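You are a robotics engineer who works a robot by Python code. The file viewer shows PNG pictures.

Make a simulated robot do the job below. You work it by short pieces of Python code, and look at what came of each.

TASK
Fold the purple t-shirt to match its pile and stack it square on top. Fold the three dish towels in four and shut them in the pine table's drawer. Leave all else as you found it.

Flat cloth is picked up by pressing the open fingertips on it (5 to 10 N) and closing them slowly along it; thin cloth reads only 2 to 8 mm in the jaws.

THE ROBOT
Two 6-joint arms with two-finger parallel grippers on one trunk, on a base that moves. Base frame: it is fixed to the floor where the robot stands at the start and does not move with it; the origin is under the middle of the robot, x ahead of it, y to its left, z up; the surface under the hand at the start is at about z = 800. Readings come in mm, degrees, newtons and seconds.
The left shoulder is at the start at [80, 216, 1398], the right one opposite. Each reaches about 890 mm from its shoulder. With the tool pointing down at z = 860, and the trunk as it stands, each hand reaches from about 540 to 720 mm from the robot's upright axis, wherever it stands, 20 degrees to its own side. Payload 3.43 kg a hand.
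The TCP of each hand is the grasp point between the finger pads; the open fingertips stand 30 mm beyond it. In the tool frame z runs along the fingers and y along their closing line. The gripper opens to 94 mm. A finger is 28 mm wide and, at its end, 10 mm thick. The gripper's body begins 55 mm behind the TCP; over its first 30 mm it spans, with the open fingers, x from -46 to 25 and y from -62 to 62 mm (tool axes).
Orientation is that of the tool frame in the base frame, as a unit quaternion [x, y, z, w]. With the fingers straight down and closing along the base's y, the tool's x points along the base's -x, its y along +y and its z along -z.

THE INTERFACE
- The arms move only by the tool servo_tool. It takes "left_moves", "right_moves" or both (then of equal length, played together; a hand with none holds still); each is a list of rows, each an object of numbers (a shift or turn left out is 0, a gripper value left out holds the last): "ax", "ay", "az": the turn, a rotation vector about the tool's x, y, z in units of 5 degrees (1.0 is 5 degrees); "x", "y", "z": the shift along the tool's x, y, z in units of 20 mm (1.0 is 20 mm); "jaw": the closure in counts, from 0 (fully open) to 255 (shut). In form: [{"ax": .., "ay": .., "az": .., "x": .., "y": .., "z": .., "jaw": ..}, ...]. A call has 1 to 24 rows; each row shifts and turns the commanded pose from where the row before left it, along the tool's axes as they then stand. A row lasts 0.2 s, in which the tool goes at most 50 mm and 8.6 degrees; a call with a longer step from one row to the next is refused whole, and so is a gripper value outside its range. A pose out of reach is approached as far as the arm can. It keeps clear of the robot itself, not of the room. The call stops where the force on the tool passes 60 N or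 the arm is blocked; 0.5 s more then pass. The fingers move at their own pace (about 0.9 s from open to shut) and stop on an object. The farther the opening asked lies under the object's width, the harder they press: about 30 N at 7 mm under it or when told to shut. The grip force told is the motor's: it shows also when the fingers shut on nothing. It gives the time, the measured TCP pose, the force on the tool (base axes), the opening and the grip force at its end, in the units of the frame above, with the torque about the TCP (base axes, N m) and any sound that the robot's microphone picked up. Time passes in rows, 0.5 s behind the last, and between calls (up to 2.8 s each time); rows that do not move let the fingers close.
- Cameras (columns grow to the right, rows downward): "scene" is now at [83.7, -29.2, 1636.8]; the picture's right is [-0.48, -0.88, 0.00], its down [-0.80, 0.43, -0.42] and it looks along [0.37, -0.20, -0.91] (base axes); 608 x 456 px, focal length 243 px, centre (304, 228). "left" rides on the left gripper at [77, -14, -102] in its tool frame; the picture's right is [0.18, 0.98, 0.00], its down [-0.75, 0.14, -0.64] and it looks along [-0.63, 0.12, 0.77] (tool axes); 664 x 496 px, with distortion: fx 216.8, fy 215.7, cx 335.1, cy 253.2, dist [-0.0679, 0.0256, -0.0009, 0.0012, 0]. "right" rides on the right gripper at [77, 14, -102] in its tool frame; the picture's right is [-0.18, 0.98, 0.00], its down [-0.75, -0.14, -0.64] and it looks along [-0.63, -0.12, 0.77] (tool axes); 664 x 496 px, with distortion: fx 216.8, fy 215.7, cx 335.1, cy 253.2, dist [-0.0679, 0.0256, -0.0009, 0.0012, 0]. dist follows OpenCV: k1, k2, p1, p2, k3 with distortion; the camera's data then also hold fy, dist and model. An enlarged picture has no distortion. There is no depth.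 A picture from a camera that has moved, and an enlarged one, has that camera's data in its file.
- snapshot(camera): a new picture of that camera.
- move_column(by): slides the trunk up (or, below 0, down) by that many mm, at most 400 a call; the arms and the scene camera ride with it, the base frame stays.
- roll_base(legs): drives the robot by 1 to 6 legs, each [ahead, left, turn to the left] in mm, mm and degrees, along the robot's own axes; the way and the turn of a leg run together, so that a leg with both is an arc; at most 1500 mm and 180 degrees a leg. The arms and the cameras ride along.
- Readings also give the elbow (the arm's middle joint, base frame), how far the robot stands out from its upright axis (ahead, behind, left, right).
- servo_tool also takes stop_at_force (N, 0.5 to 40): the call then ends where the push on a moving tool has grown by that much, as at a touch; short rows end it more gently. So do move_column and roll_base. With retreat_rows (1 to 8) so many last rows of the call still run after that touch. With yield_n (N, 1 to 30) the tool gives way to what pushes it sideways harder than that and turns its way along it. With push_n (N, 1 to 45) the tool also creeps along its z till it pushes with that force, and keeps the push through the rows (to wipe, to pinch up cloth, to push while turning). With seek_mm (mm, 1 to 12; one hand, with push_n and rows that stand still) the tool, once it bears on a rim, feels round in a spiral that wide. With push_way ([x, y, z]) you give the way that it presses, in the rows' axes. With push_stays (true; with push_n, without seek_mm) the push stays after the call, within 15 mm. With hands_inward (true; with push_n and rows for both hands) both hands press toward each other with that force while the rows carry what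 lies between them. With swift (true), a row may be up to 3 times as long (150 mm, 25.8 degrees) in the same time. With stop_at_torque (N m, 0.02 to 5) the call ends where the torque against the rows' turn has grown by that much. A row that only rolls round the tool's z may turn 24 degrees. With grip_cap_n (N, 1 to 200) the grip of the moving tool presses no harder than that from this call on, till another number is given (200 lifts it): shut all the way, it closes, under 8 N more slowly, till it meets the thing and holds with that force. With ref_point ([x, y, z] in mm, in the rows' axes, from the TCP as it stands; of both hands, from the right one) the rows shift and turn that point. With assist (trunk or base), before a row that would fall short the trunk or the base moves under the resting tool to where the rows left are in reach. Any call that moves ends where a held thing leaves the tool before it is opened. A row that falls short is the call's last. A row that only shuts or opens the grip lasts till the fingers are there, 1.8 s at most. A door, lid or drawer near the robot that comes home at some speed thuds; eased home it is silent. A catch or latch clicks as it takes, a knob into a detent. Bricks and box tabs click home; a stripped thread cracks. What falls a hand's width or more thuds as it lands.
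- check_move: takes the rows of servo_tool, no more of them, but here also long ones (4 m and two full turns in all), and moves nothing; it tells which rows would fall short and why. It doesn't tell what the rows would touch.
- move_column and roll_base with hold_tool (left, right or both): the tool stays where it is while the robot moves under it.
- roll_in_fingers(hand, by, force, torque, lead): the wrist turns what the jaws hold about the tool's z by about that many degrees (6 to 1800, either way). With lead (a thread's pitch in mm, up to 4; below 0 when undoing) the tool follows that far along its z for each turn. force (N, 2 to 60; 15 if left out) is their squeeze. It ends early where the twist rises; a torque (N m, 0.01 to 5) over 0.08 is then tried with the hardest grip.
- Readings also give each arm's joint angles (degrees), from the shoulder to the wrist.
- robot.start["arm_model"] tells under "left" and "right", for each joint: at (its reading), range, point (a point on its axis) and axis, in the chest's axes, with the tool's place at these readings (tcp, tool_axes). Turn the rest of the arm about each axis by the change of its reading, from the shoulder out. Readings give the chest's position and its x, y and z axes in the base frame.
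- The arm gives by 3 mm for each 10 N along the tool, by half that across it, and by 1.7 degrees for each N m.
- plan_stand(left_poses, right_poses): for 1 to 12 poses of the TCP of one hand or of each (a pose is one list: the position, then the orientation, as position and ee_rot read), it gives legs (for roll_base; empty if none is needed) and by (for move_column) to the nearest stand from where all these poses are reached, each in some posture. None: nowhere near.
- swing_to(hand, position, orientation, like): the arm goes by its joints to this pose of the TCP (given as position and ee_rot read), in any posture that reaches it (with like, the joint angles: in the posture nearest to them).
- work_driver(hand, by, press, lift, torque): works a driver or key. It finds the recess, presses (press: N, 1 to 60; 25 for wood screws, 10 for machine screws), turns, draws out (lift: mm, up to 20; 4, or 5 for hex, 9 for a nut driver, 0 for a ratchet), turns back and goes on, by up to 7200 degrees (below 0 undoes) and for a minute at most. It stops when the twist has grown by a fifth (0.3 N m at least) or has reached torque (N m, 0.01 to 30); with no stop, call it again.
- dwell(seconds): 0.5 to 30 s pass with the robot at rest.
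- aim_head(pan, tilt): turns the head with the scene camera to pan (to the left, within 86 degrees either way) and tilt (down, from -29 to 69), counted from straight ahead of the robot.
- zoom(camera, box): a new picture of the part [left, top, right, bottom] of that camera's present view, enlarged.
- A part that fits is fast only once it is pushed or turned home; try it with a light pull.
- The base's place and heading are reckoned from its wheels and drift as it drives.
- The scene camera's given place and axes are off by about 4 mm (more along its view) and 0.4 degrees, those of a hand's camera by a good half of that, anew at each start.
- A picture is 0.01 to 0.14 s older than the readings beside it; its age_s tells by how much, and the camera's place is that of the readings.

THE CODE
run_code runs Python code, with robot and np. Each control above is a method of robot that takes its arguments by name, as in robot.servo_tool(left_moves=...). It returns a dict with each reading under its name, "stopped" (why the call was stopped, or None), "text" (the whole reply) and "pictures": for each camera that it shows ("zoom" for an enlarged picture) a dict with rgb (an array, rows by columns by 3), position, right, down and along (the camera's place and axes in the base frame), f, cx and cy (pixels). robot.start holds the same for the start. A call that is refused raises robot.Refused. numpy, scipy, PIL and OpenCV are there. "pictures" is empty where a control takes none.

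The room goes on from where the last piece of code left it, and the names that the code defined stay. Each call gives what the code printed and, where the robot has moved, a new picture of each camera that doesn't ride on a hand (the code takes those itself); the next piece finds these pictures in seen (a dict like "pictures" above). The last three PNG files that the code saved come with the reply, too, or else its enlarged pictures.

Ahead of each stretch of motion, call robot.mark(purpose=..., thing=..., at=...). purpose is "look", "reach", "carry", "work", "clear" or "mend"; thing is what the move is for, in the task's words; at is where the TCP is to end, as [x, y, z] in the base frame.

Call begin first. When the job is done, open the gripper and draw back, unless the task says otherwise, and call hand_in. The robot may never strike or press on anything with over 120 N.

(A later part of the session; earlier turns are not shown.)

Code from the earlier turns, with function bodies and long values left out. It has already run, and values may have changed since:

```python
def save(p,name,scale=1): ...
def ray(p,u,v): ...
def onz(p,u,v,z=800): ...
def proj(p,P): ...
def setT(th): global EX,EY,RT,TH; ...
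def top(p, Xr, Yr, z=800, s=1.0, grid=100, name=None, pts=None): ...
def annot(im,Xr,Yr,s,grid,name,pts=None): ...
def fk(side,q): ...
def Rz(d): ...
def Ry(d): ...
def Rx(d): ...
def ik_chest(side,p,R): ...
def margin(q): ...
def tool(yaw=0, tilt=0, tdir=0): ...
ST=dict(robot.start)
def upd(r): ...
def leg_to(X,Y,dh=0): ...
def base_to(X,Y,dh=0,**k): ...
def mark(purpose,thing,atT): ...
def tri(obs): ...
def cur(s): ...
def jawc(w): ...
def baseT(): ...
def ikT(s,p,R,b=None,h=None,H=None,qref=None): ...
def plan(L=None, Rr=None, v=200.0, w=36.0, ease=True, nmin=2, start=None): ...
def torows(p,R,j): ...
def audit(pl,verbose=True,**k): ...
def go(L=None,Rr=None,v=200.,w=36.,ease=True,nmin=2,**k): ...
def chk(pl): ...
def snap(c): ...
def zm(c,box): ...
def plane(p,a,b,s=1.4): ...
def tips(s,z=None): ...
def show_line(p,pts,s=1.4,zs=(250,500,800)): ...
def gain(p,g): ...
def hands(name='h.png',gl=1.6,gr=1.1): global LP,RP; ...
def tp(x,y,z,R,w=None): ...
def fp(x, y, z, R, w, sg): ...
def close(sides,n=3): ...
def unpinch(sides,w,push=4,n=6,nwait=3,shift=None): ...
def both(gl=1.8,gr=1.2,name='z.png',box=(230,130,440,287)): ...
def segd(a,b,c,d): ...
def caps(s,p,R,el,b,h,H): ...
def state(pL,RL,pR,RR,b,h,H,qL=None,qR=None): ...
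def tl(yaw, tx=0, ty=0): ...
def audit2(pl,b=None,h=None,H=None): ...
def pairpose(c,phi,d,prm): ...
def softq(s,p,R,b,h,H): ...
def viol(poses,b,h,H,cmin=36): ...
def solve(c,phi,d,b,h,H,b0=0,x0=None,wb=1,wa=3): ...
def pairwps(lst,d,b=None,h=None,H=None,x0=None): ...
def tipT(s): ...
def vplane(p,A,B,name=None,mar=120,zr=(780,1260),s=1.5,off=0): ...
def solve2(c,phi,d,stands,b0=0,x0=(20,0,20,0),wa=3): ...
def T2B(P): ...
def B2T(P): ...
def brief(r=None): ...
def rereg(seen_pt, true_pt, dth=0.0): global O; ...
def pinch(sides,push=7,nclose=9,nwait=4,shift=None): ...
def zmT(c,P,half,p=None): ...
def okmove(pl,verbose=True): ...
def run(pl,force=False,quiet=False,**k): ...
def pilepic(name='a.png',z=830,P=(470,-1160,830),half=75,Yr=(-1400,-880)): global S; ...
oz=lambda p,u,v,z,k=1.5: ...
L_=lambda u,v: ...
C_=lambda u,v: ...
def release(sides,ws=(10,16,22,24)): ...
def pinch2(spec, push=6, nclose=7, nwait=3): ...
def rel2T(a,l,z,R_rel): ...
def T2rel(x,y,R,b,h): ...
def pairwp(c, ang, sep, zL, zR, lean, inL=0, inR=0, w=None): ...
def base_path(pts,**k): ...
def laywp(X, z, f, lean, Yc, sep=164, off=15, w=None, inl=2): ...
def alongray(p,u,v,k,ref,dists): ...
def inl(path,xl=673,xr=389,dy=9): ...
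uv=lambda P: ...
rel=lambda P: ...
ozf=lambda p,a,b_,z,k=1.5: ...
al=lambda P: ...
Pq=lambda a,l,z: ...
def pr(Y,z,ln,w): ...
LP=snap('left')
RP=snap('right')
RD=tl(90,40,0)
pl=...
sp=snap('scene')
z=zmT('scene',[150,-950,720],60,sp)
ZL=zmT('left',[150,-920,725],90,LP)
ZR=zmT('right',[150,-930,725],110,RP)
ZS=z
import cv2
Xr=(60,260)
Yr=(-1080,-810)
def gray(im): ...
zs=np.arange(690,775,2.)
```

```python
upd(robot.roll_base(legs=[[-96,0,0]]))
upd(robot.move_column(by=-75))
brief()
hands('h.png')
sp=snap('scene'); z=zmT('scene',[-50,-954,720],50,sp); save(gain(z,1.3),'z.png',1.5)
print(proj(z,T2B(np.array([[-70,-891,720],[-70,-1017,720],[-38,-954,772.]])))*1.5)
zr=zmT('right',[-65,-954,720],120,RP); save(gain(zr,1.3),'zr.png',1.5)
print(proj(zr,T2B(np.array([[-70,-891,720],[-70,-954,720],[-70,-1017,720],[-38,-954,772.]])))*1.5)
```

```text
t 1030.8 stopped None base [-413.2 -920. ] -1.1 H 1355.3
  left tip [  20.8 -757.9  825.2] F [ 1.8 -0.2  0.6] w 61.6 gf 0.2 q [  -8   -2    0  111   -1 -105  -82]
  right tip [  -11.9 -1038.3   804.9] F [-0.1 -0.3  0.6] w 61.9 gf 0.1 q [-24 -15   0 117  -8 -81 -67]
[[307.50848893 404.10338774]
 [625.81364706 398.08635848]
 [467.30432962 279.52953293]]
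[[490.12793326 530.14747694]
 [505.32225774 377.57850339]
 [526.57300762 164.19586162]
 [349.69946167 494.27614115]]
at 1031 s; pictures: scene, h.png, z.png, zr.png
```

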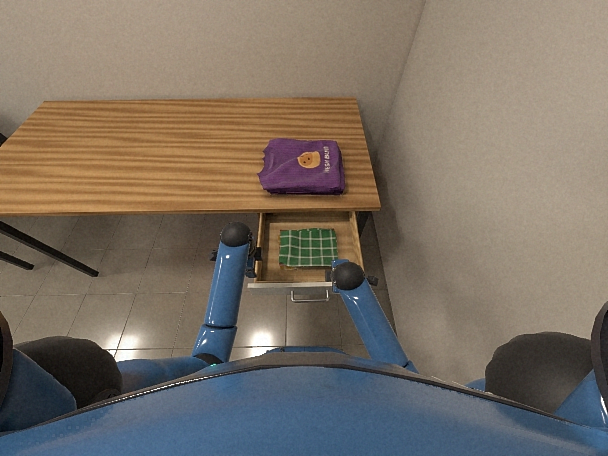

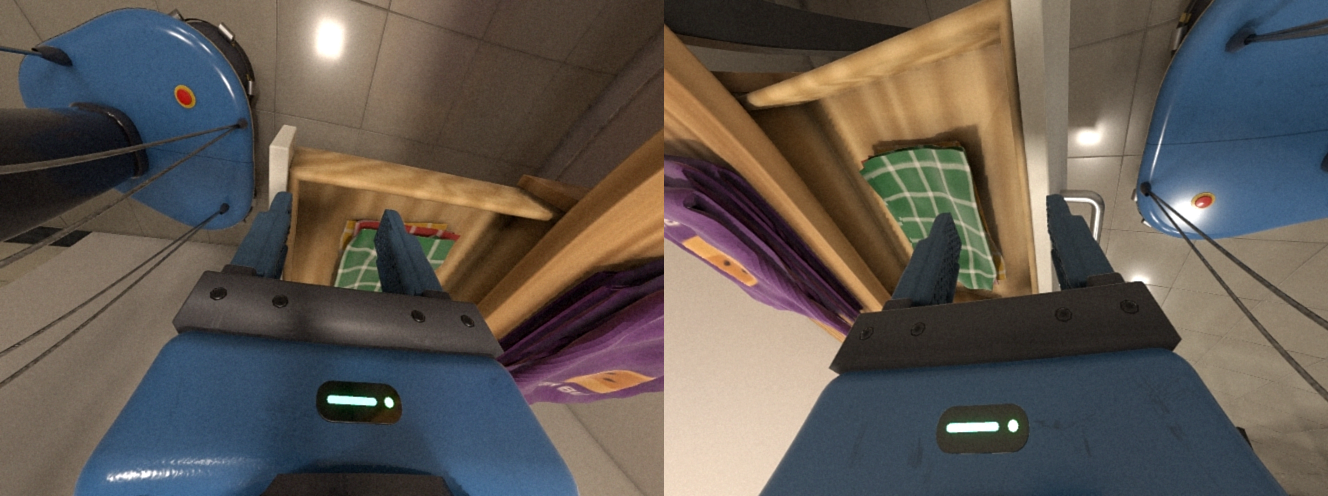

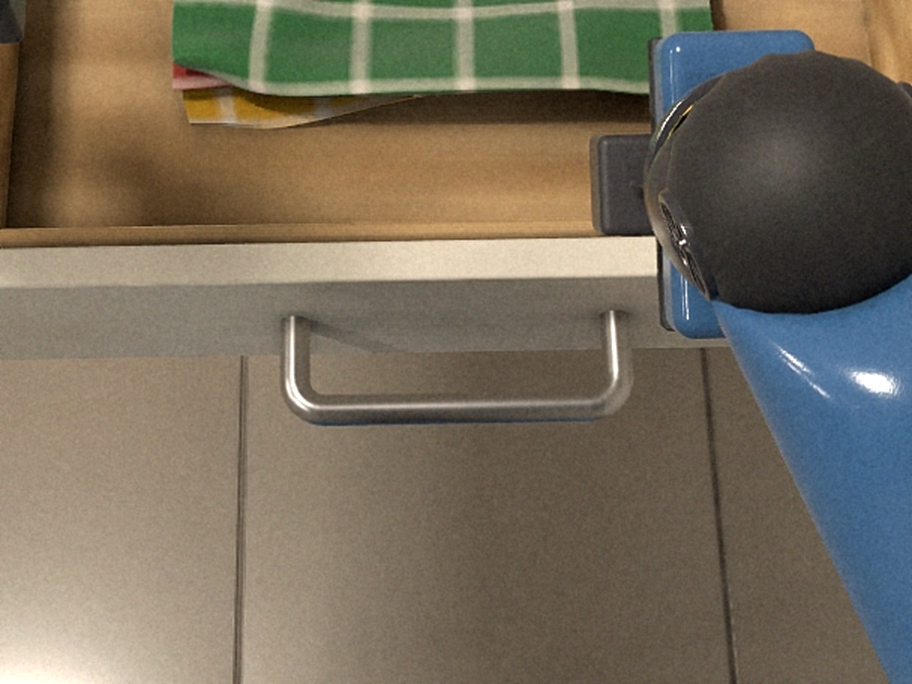

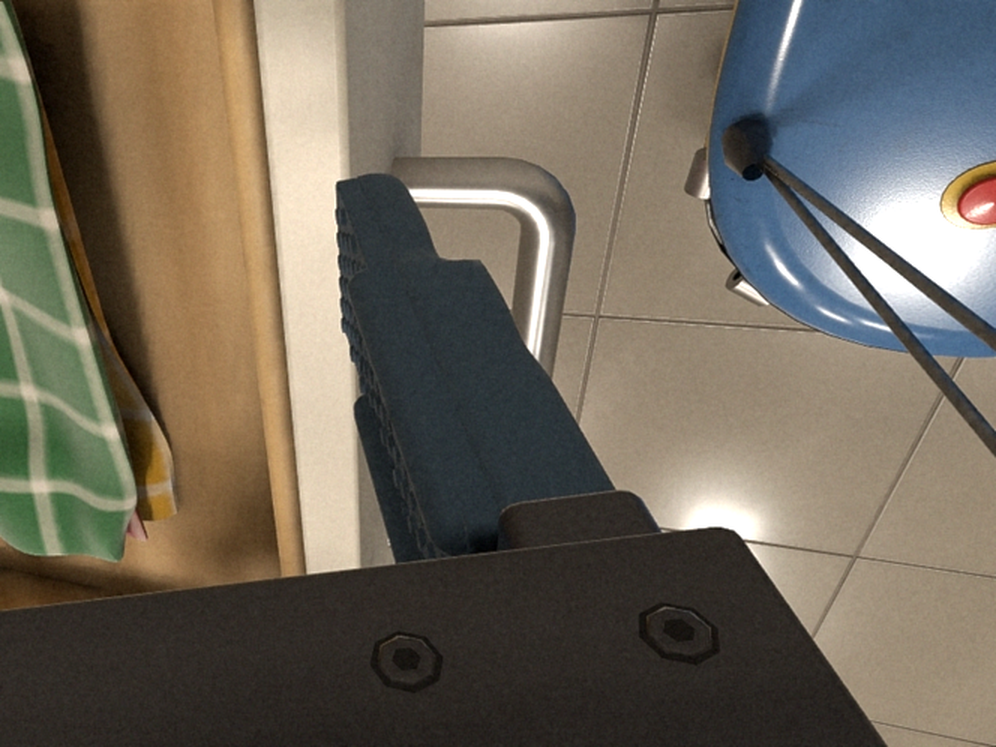

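```python
print(tri([(z,611/1.5,400/1.5),(zr,537/1.5,198/1.5)]))
print(tri([(z,613/1.5,312/1.5),(zr,396/1.5,182/1.5)]))
print(oz(z,460,409,720),oz(zr,535,330,720),oz(z,460,281,772),oz(zr,350,330,772))
BX,BZ=-74,720
Zt=RD[:,2]; bar=np.array([BX,-952,BZ]); g=bar+15*Zt; pre=bar-22*Zt
print(g,pre)
pl=plan(None,[tp(-52,-1010,806,tl(90,27,0),45),tp(-80,-965,775,tl(90,33,0),30),tp(*pre,tl(90,36,0),28)],v=160)
audit(pl);audit2(pl);print(okmove(pl))
```

```text
(array([  -72.6, -1010.8,   724.9]), [0.5, 0.5])
(array([  -39.3, -1014.2,   725.1]), [2.3, 2.3])
[ -73. -951.  720.] [ -76. -971.  720.] [ -39. -951.  772.] [  -40. -1005.   772.]
[ -64.35818585 -952.          708.50933335] [ -88.14132741 -952.          736.85297775]
 audit right rows 6 margin (np.float64(26.8), 2, array([-36., -22.,   0., 120., -15., -77., -55.])) elbow z 996 jump 11 end q [-60. -21.   0. 104. -33. -66. -22.]
 clearance [184, 176, 163, 147, 137, 140, 145]
True
at 1031 s; pictures: scene
```

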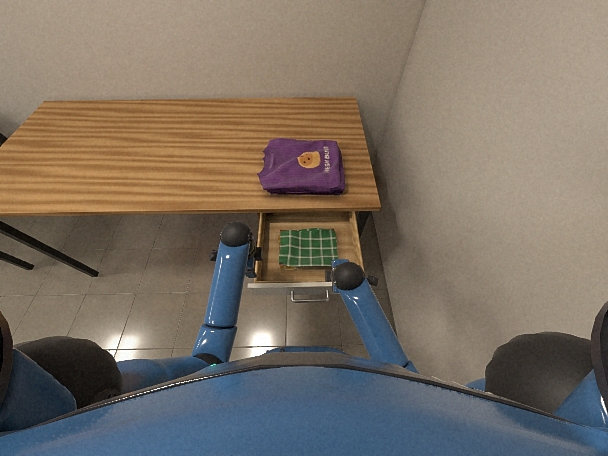

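```python
bar=np.array([-74,-952,722.5]); R38=tl(90,38,0); Zt=R38[:,2]; g=bar+15*Zt; pre=bar-18*Zt
pl=plan(None,[tp(-52,-1010,806,tl(90,27,0),45),tp(-82,-965,772,tl(90,34,0),30),tp(*pre,R38,28)],v=160)
audit(pl)
run(pl)
RP=snap('right'); zr=zm('right',(230,130,440,287)); save(gain(zr,1.3),'zr.png',1.5)
print(proj(zr,T2B(np.array([bar+[0,20,0],bar,bar-[0,20,0]])))*1.5)
print(tri([(z,611/1.5,400/1.5),(z,611/1.5,400/1.5)]) if False else '')
```

```text
audit right rows 6 margin (np.float64(26.8), 2, array([-36., -22.,   0., 120., -15., -77., -55.])) elbow z 996 jump 11 end q [-61. -21.   0. 103. -36. -65. -20.]
t 1032.5 stopped None base [-413.2 -920. ] -1.1 H 1355.4
  left tip [  20.1 -757.9  824.4] F [1.2 0.4 0. ] w 61.6 gf 0.1 q [  -8   -2    0  111   -1 -105  -82]
  right tip [ -85.6 -952.4  736.2] F [ 0.7 -1.4  1.4] w 28.3 gf 0.1 q [-61 -21   0 103 -36 -66 -20]
  err right [-0.4 -0.3 -0.4] 0.2
[[512.9935121  472.2340257 ]
 [492.24644846 372.49413441]
 [468.09910126 256.4076449 ]]
at 1033 s; pictures: scene, zr.png
```

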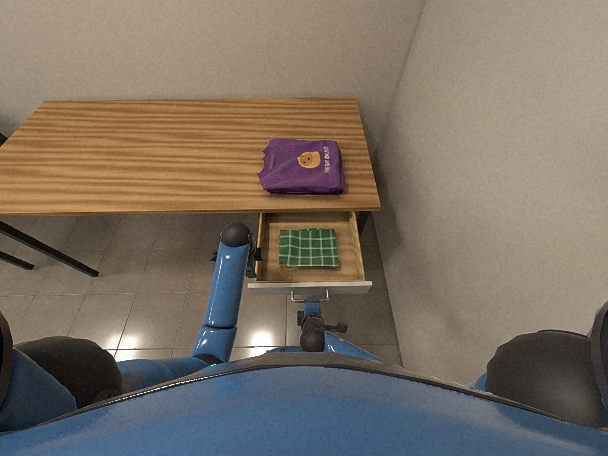

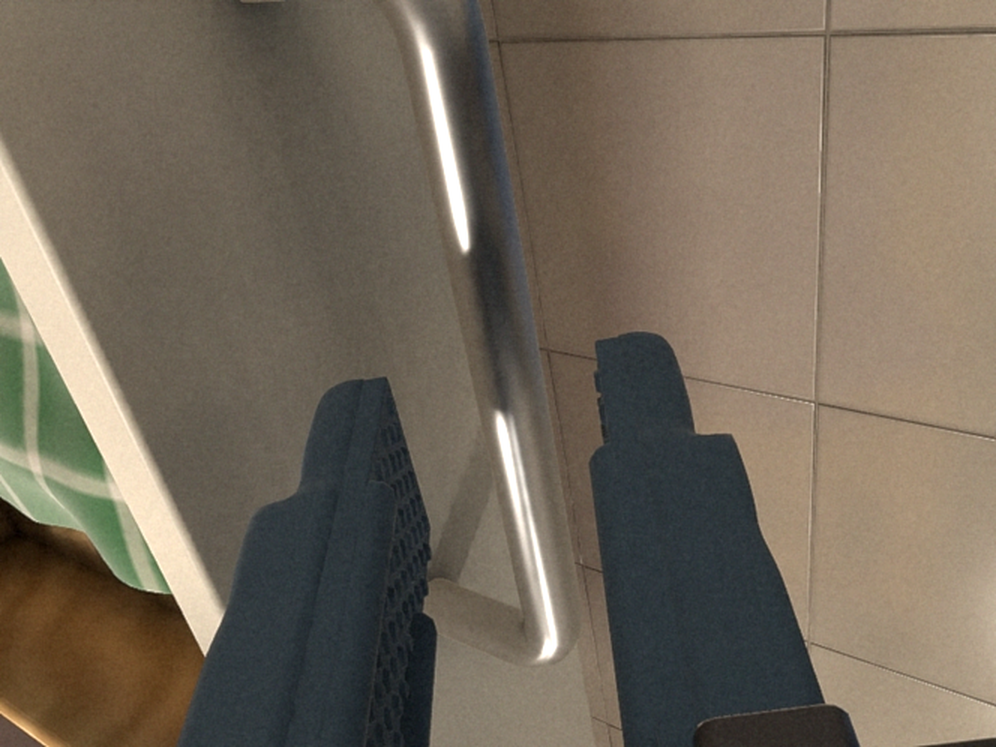

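```python
brief()
bar=np.array([-75.8,-952,721.1]); g=bar+15*Zt
go(None,[tp(*g,R38,26)],v=90,quiet=True)
close(['right'],2)
RP=snap('right'); save(gain(RP,1.3),'r.png',1.5)
```

```text
t 1032.5 stopped None base [-413.2 -920. ] -1.1 H 1355.4
  left tip [  20.1 -757.9  824.4] F [1.2 0.4 0. ] w 61.6 gf 0.1 q [  -8   -2    0  111   -1 -105  -82]
  right tip [ -85.6 -952.4  736.2] F [ 0.7 -1.4  1.4] w 28.3 gf 0.1 q [-61 -21   0 103 -36 -66 -20]
t 1035.2 stopped None base [-413.2 -920. ] -1.1 H 1355.3
  left tip [  20.2 -758.1  824.1] F [ 1.1  0.4 -0.1] w 61.6 gf 0.1 q [  -8   -2    0  111   -1 -105  -82]
  right tip [ -64.7 -951.5  710.5] F [ 2.8 -1.7  4.5] w 11.9 gf 30.1 q [-57 -18   0  96 -37 -59 -20]
at 1035 s; pictures: scene, r.png
```

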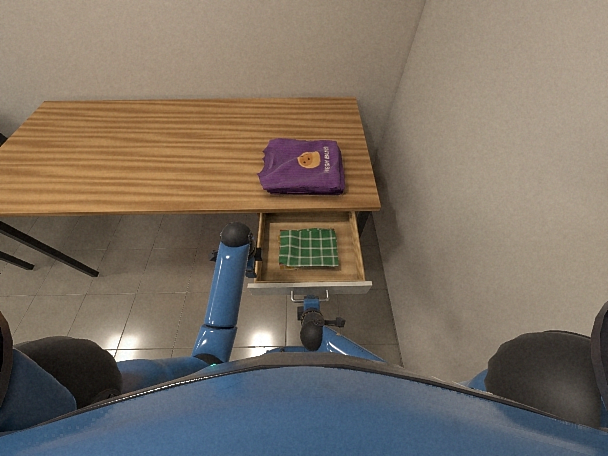

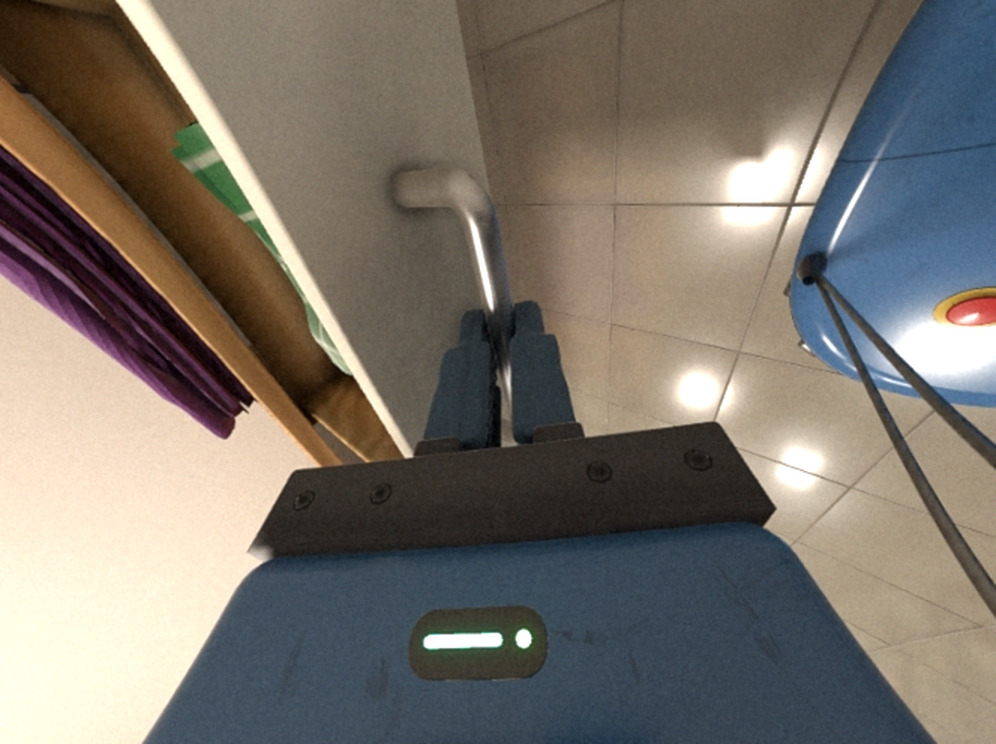

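```python
t0=tipT('right')
mark('work',"the pine table's drawer",[238,-951.5,734])
pl=plan(None,[tp(-40,t0[1],t0[2],R38),tp(225,t0[1],t0[2],R38)],v=110)
audit(pl);audit2(pl)
run(pl)
RP=snap('right'); save(gain(RP,1.3),'r.png',1.5)
sp=snap('scene'); z=zmT('scene',[270,-954,760],70,sp); save(gain(z,1.3),'z.png',1.5)
```

```text
audit right rows 15 margin (np.float64(29.7), 15, array([-25.,  22.,   0.,  50., -24., -38., -52.])) elbow z 991 jump 6 end q [-25.  22.   0.  50. -24. -38. -52.]
 clearance [149, 144, 138, 134, 131, 126, 118, 111, 107, 105, 105, 105, 105, 106, 107, 108]
t 1038.6 stopped None base [-413.2 -920. ] -1.1 H 1355.3
  left tip [  18.7 -758.1  825.1] F [ 1.2  0.6 -0.9] w 61.6 gf 0.1 q [  -8   -2    0  111   -1 -105  -82]
  right tip [ 219.1 -953.6  710.1] F [-9.  -4.8  9.1] w 11.9 gf 29.7 q [-25  21   0  51 -23 -39 -52]
  err right [-5.7 -2.2 -0.3] 0.5
at 1039 s; pictures: scene, r.png, z.png
```

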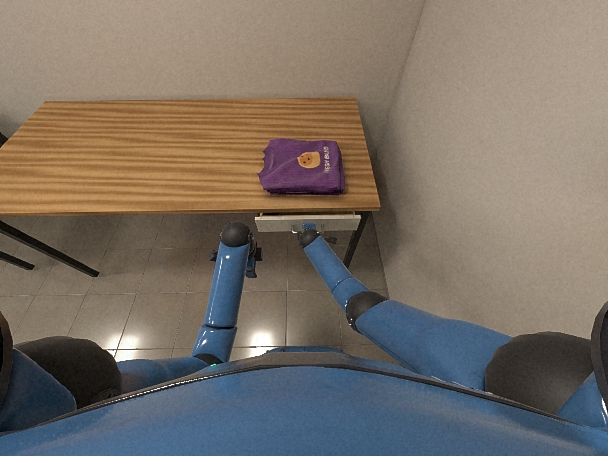

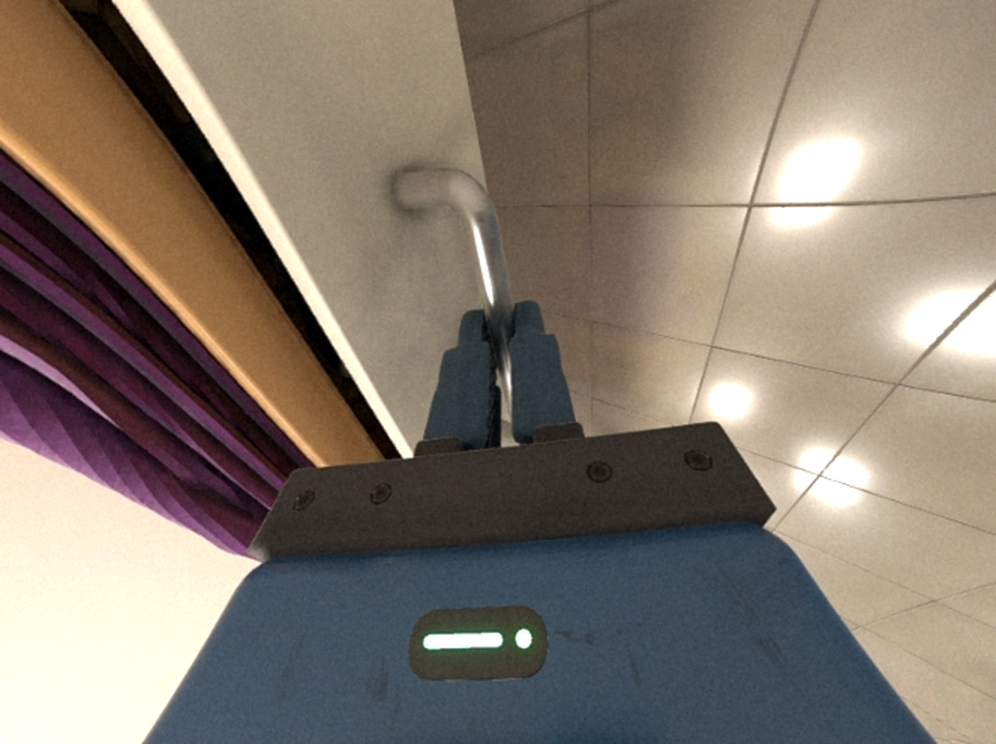

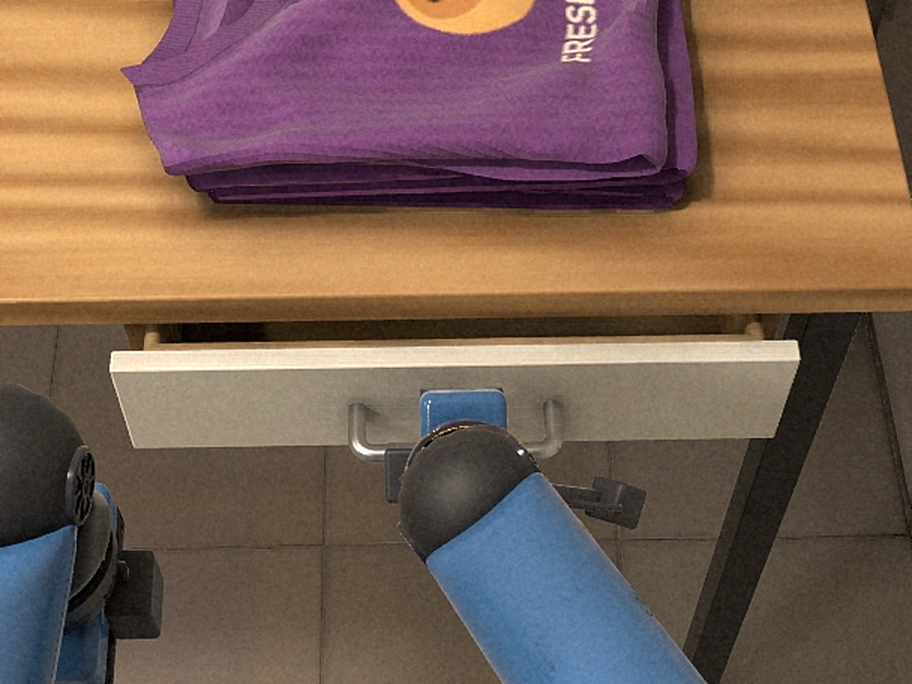

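```python
t1=tipT('right')
pl=plan(None,[tp(t1[0]+47,t1[1]-1.5,t1[2]+1.5,R38)],v=24,ease=False)
audit(pl)
r=run(pl,stop_at_force=12)
RP=snap('right'); save(gain(RP,1.3),'r.png',1.5)
sp=snap('scene'); z=zmT('scene',[270,-954,760],70,sp); save(gain(z,1.3),'z.png',1.5)
```

```text
audit right rows 10 margin (np.float64(12.2), 10, array([-23.,  32.,   0.,  32., -26., -31., -50.])) elbow z 1029 jump 3 end q [-23.  32.   0.  32. -26. -31. -50.]
t 1041.0 stopped stopped in row 10 (right hand): the force on the tool changed by as much as was asked; the commanded pose now lies on the row's line, as far along as the tool got base [-413. -920.] -1.1 H 1355.3
  left tip [  18.6 -758.2  825.4] F [ 0.9  2.  -0.8] w 61.6 gf 0.1 q [  -8   -2    0  111   -1 -105  -82]
  right tip [ 255.4 -954.   709.8] F [-5.1 -4.4  4.4] w 11.9 gf 30.1 q [-23  30   0  35 -26 -33 -50]
  > heard: thud
  > stopped in row 10 (right hand): the force on the tool changed by as much as was asked; the commanded pose now lies on the row's line, as far along as the tool got
  err right [-10.6   1.2  -1.7] 0.4
at 1041 s; pictures: scene, r.png, z.png
```

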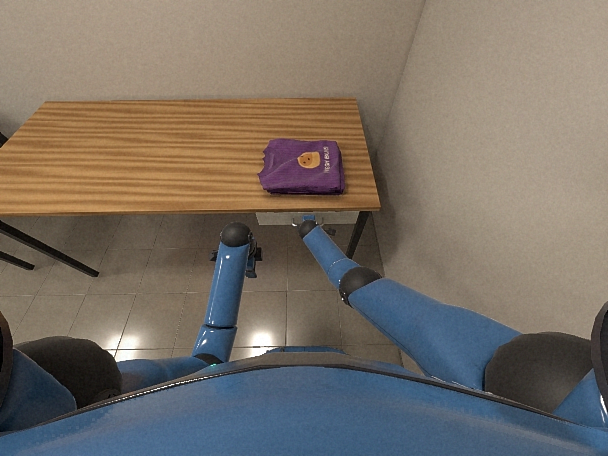

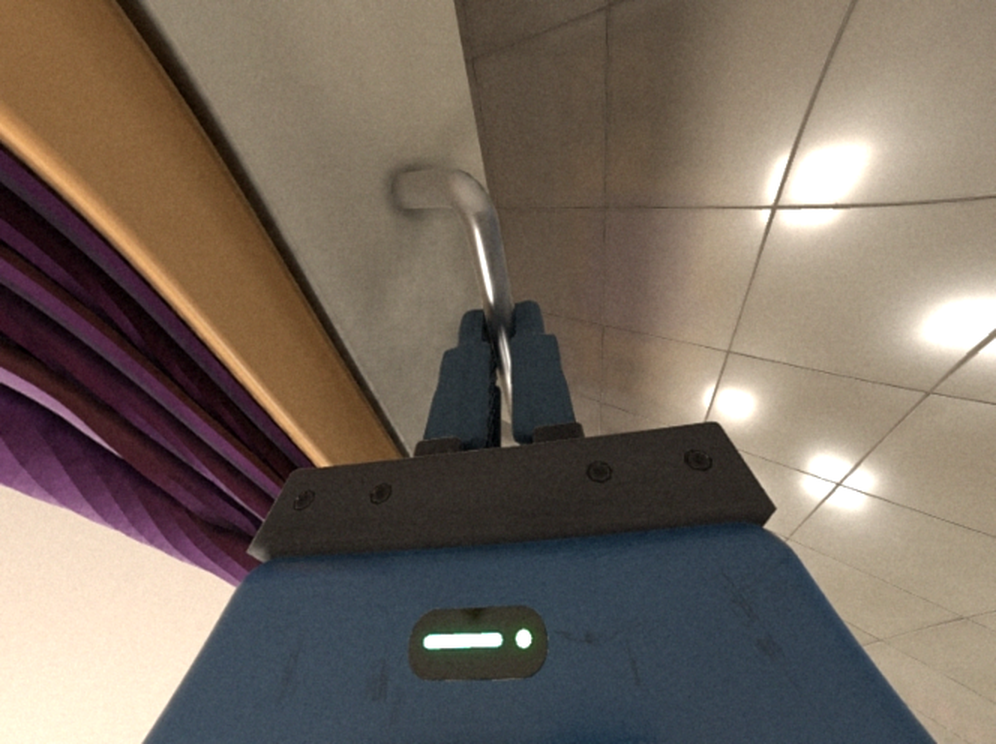

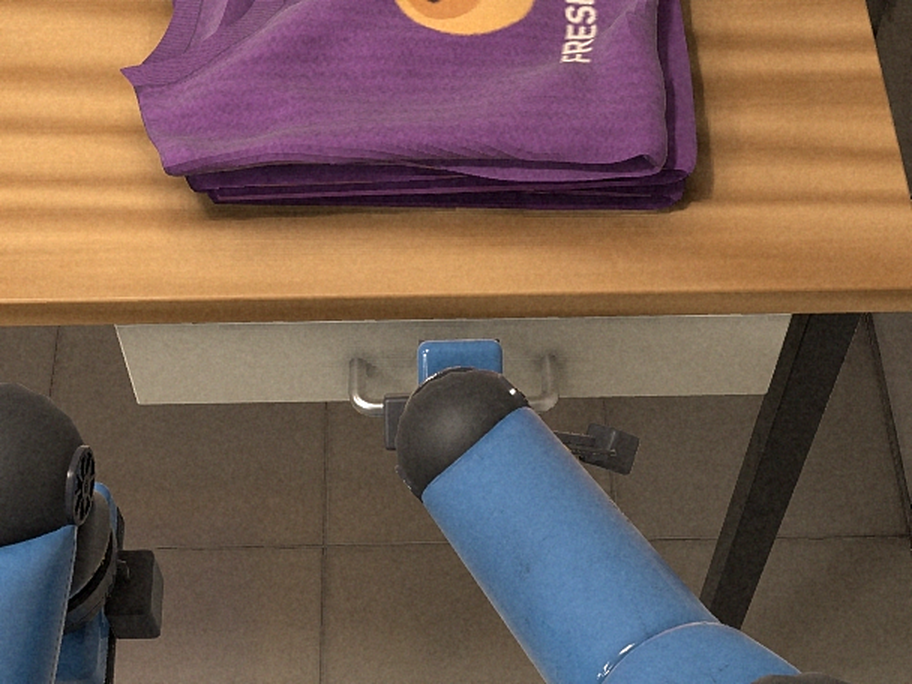

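```python
t2=tipT('right')
mark('clear',"the pine table's drawer",[40,-1060,850])
release(['right'],(20,28,28))
pl=plan([tp(18.6,-758,825,tl(-90,4,0),62),tp(18.6,-758,825,tl(-90,4,0),70),tp(18.6,-758,825,tl(-90,4,0),94)],
        [tp(*(t2-40*Zt),R38,28),tp(160,-985,785,tl(90,32,0),55),tp(50,-1060,825,tl(90,22,0),94)],v=170)
audit(pl)
run(pl)
sp=snap('scene'); z=zmT('scene',[400,-940,800],90,sp); save(gain(z,1.2),'z.png',1.5)
hands('h.png')
```

```text
audit left rows 9 margin (np.float64(10.1), 1, array([  -8.,   -2.,    0.,  111.,   -1., -105.,  -81.])) elbow z 992 jump 0 end q [  -8.   -2.    0.  111.   -1. -105.  -81.]
 audit right rows 9 margin (np.float64(15.8), 0, array([-23.,  30.,   0.,  36., -25., -33., -50.])) elbow z 991 jump 14 end q [-16.  -7.   0. 113.  -5. -85. -76.]
t 1045.5 stopped None base [-413.2 -920. ] -1.1 H 1355.3
  left tip [  18.6 -758.5  824.9] F [1.1 0.8 0. ] w 91.7 gf 0.1 q [  -8   -2    0  111   -1 -105  -82]
  right tip [   49.4 -1059.7   823.5] F [ 1.1 -0.8  0.7] w 94.1 gf 0.1 q [-16  -7   0 113  -5 -84 -76]
  err left [-0.  -0.5 -0.1] 0.2
  err right [-0.8  0.2 -1.5] 0.5
at 1045 s; pictures: scene, z.png, h.png
```

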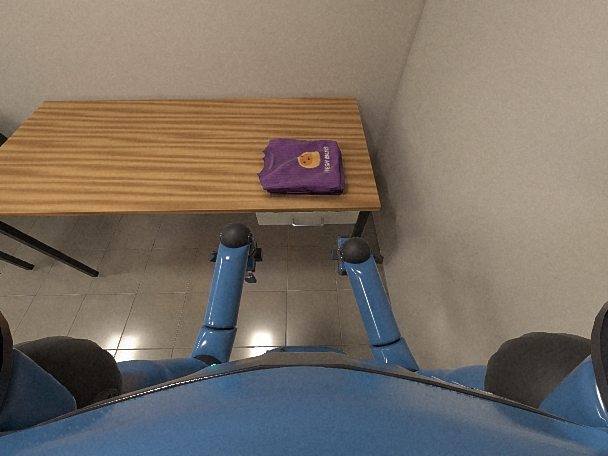

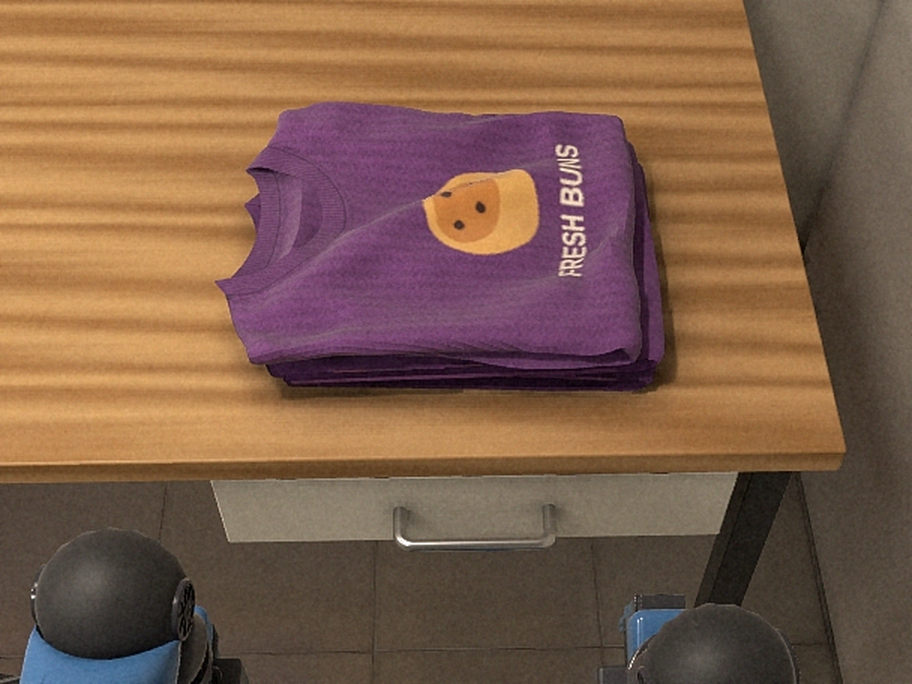

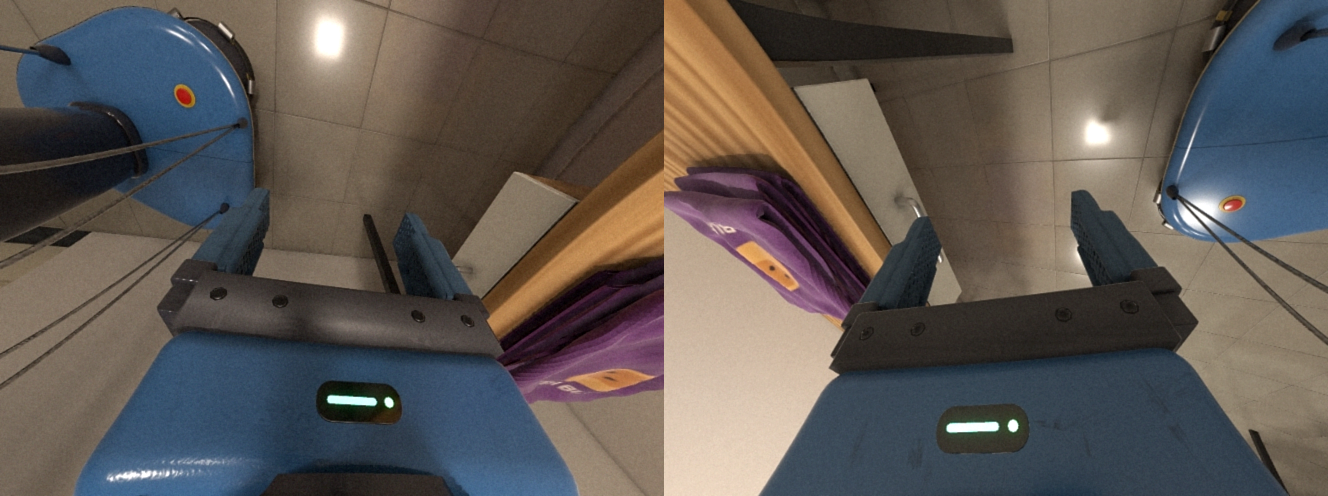

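```python
print('bar',oz(z,475,543,721),'table edge',oz(z,475,457,800))
zl=zmT('left',[285,-750,730],60,LP); save(gain(zl,2.0),'zl.png',1.3)
z2=zmT('scene',[490,-920,850],58,sp)
top(gain(z2,1.2),(300,700),(-1160,-680),z=860,s=2,grid=50,name='t.png')
```

```text
bar [ 250. -950.  721.] table edge [ 282. -950.  800.]
at 1045 s; pictures: zl.png, t.png
```

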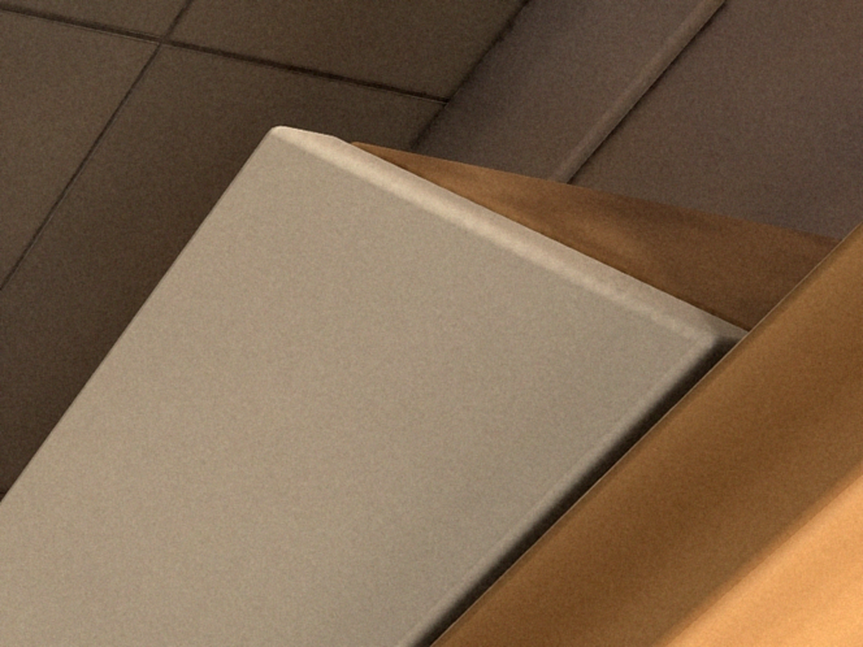

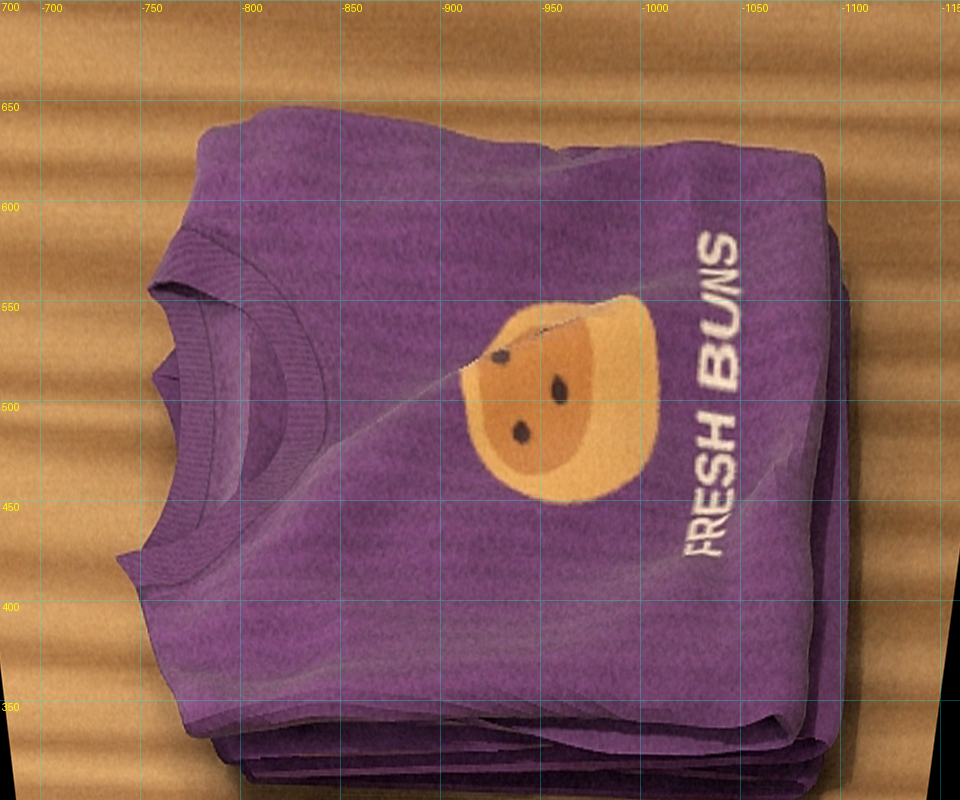

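Request:
hand_in()

```text
Handed in.
```

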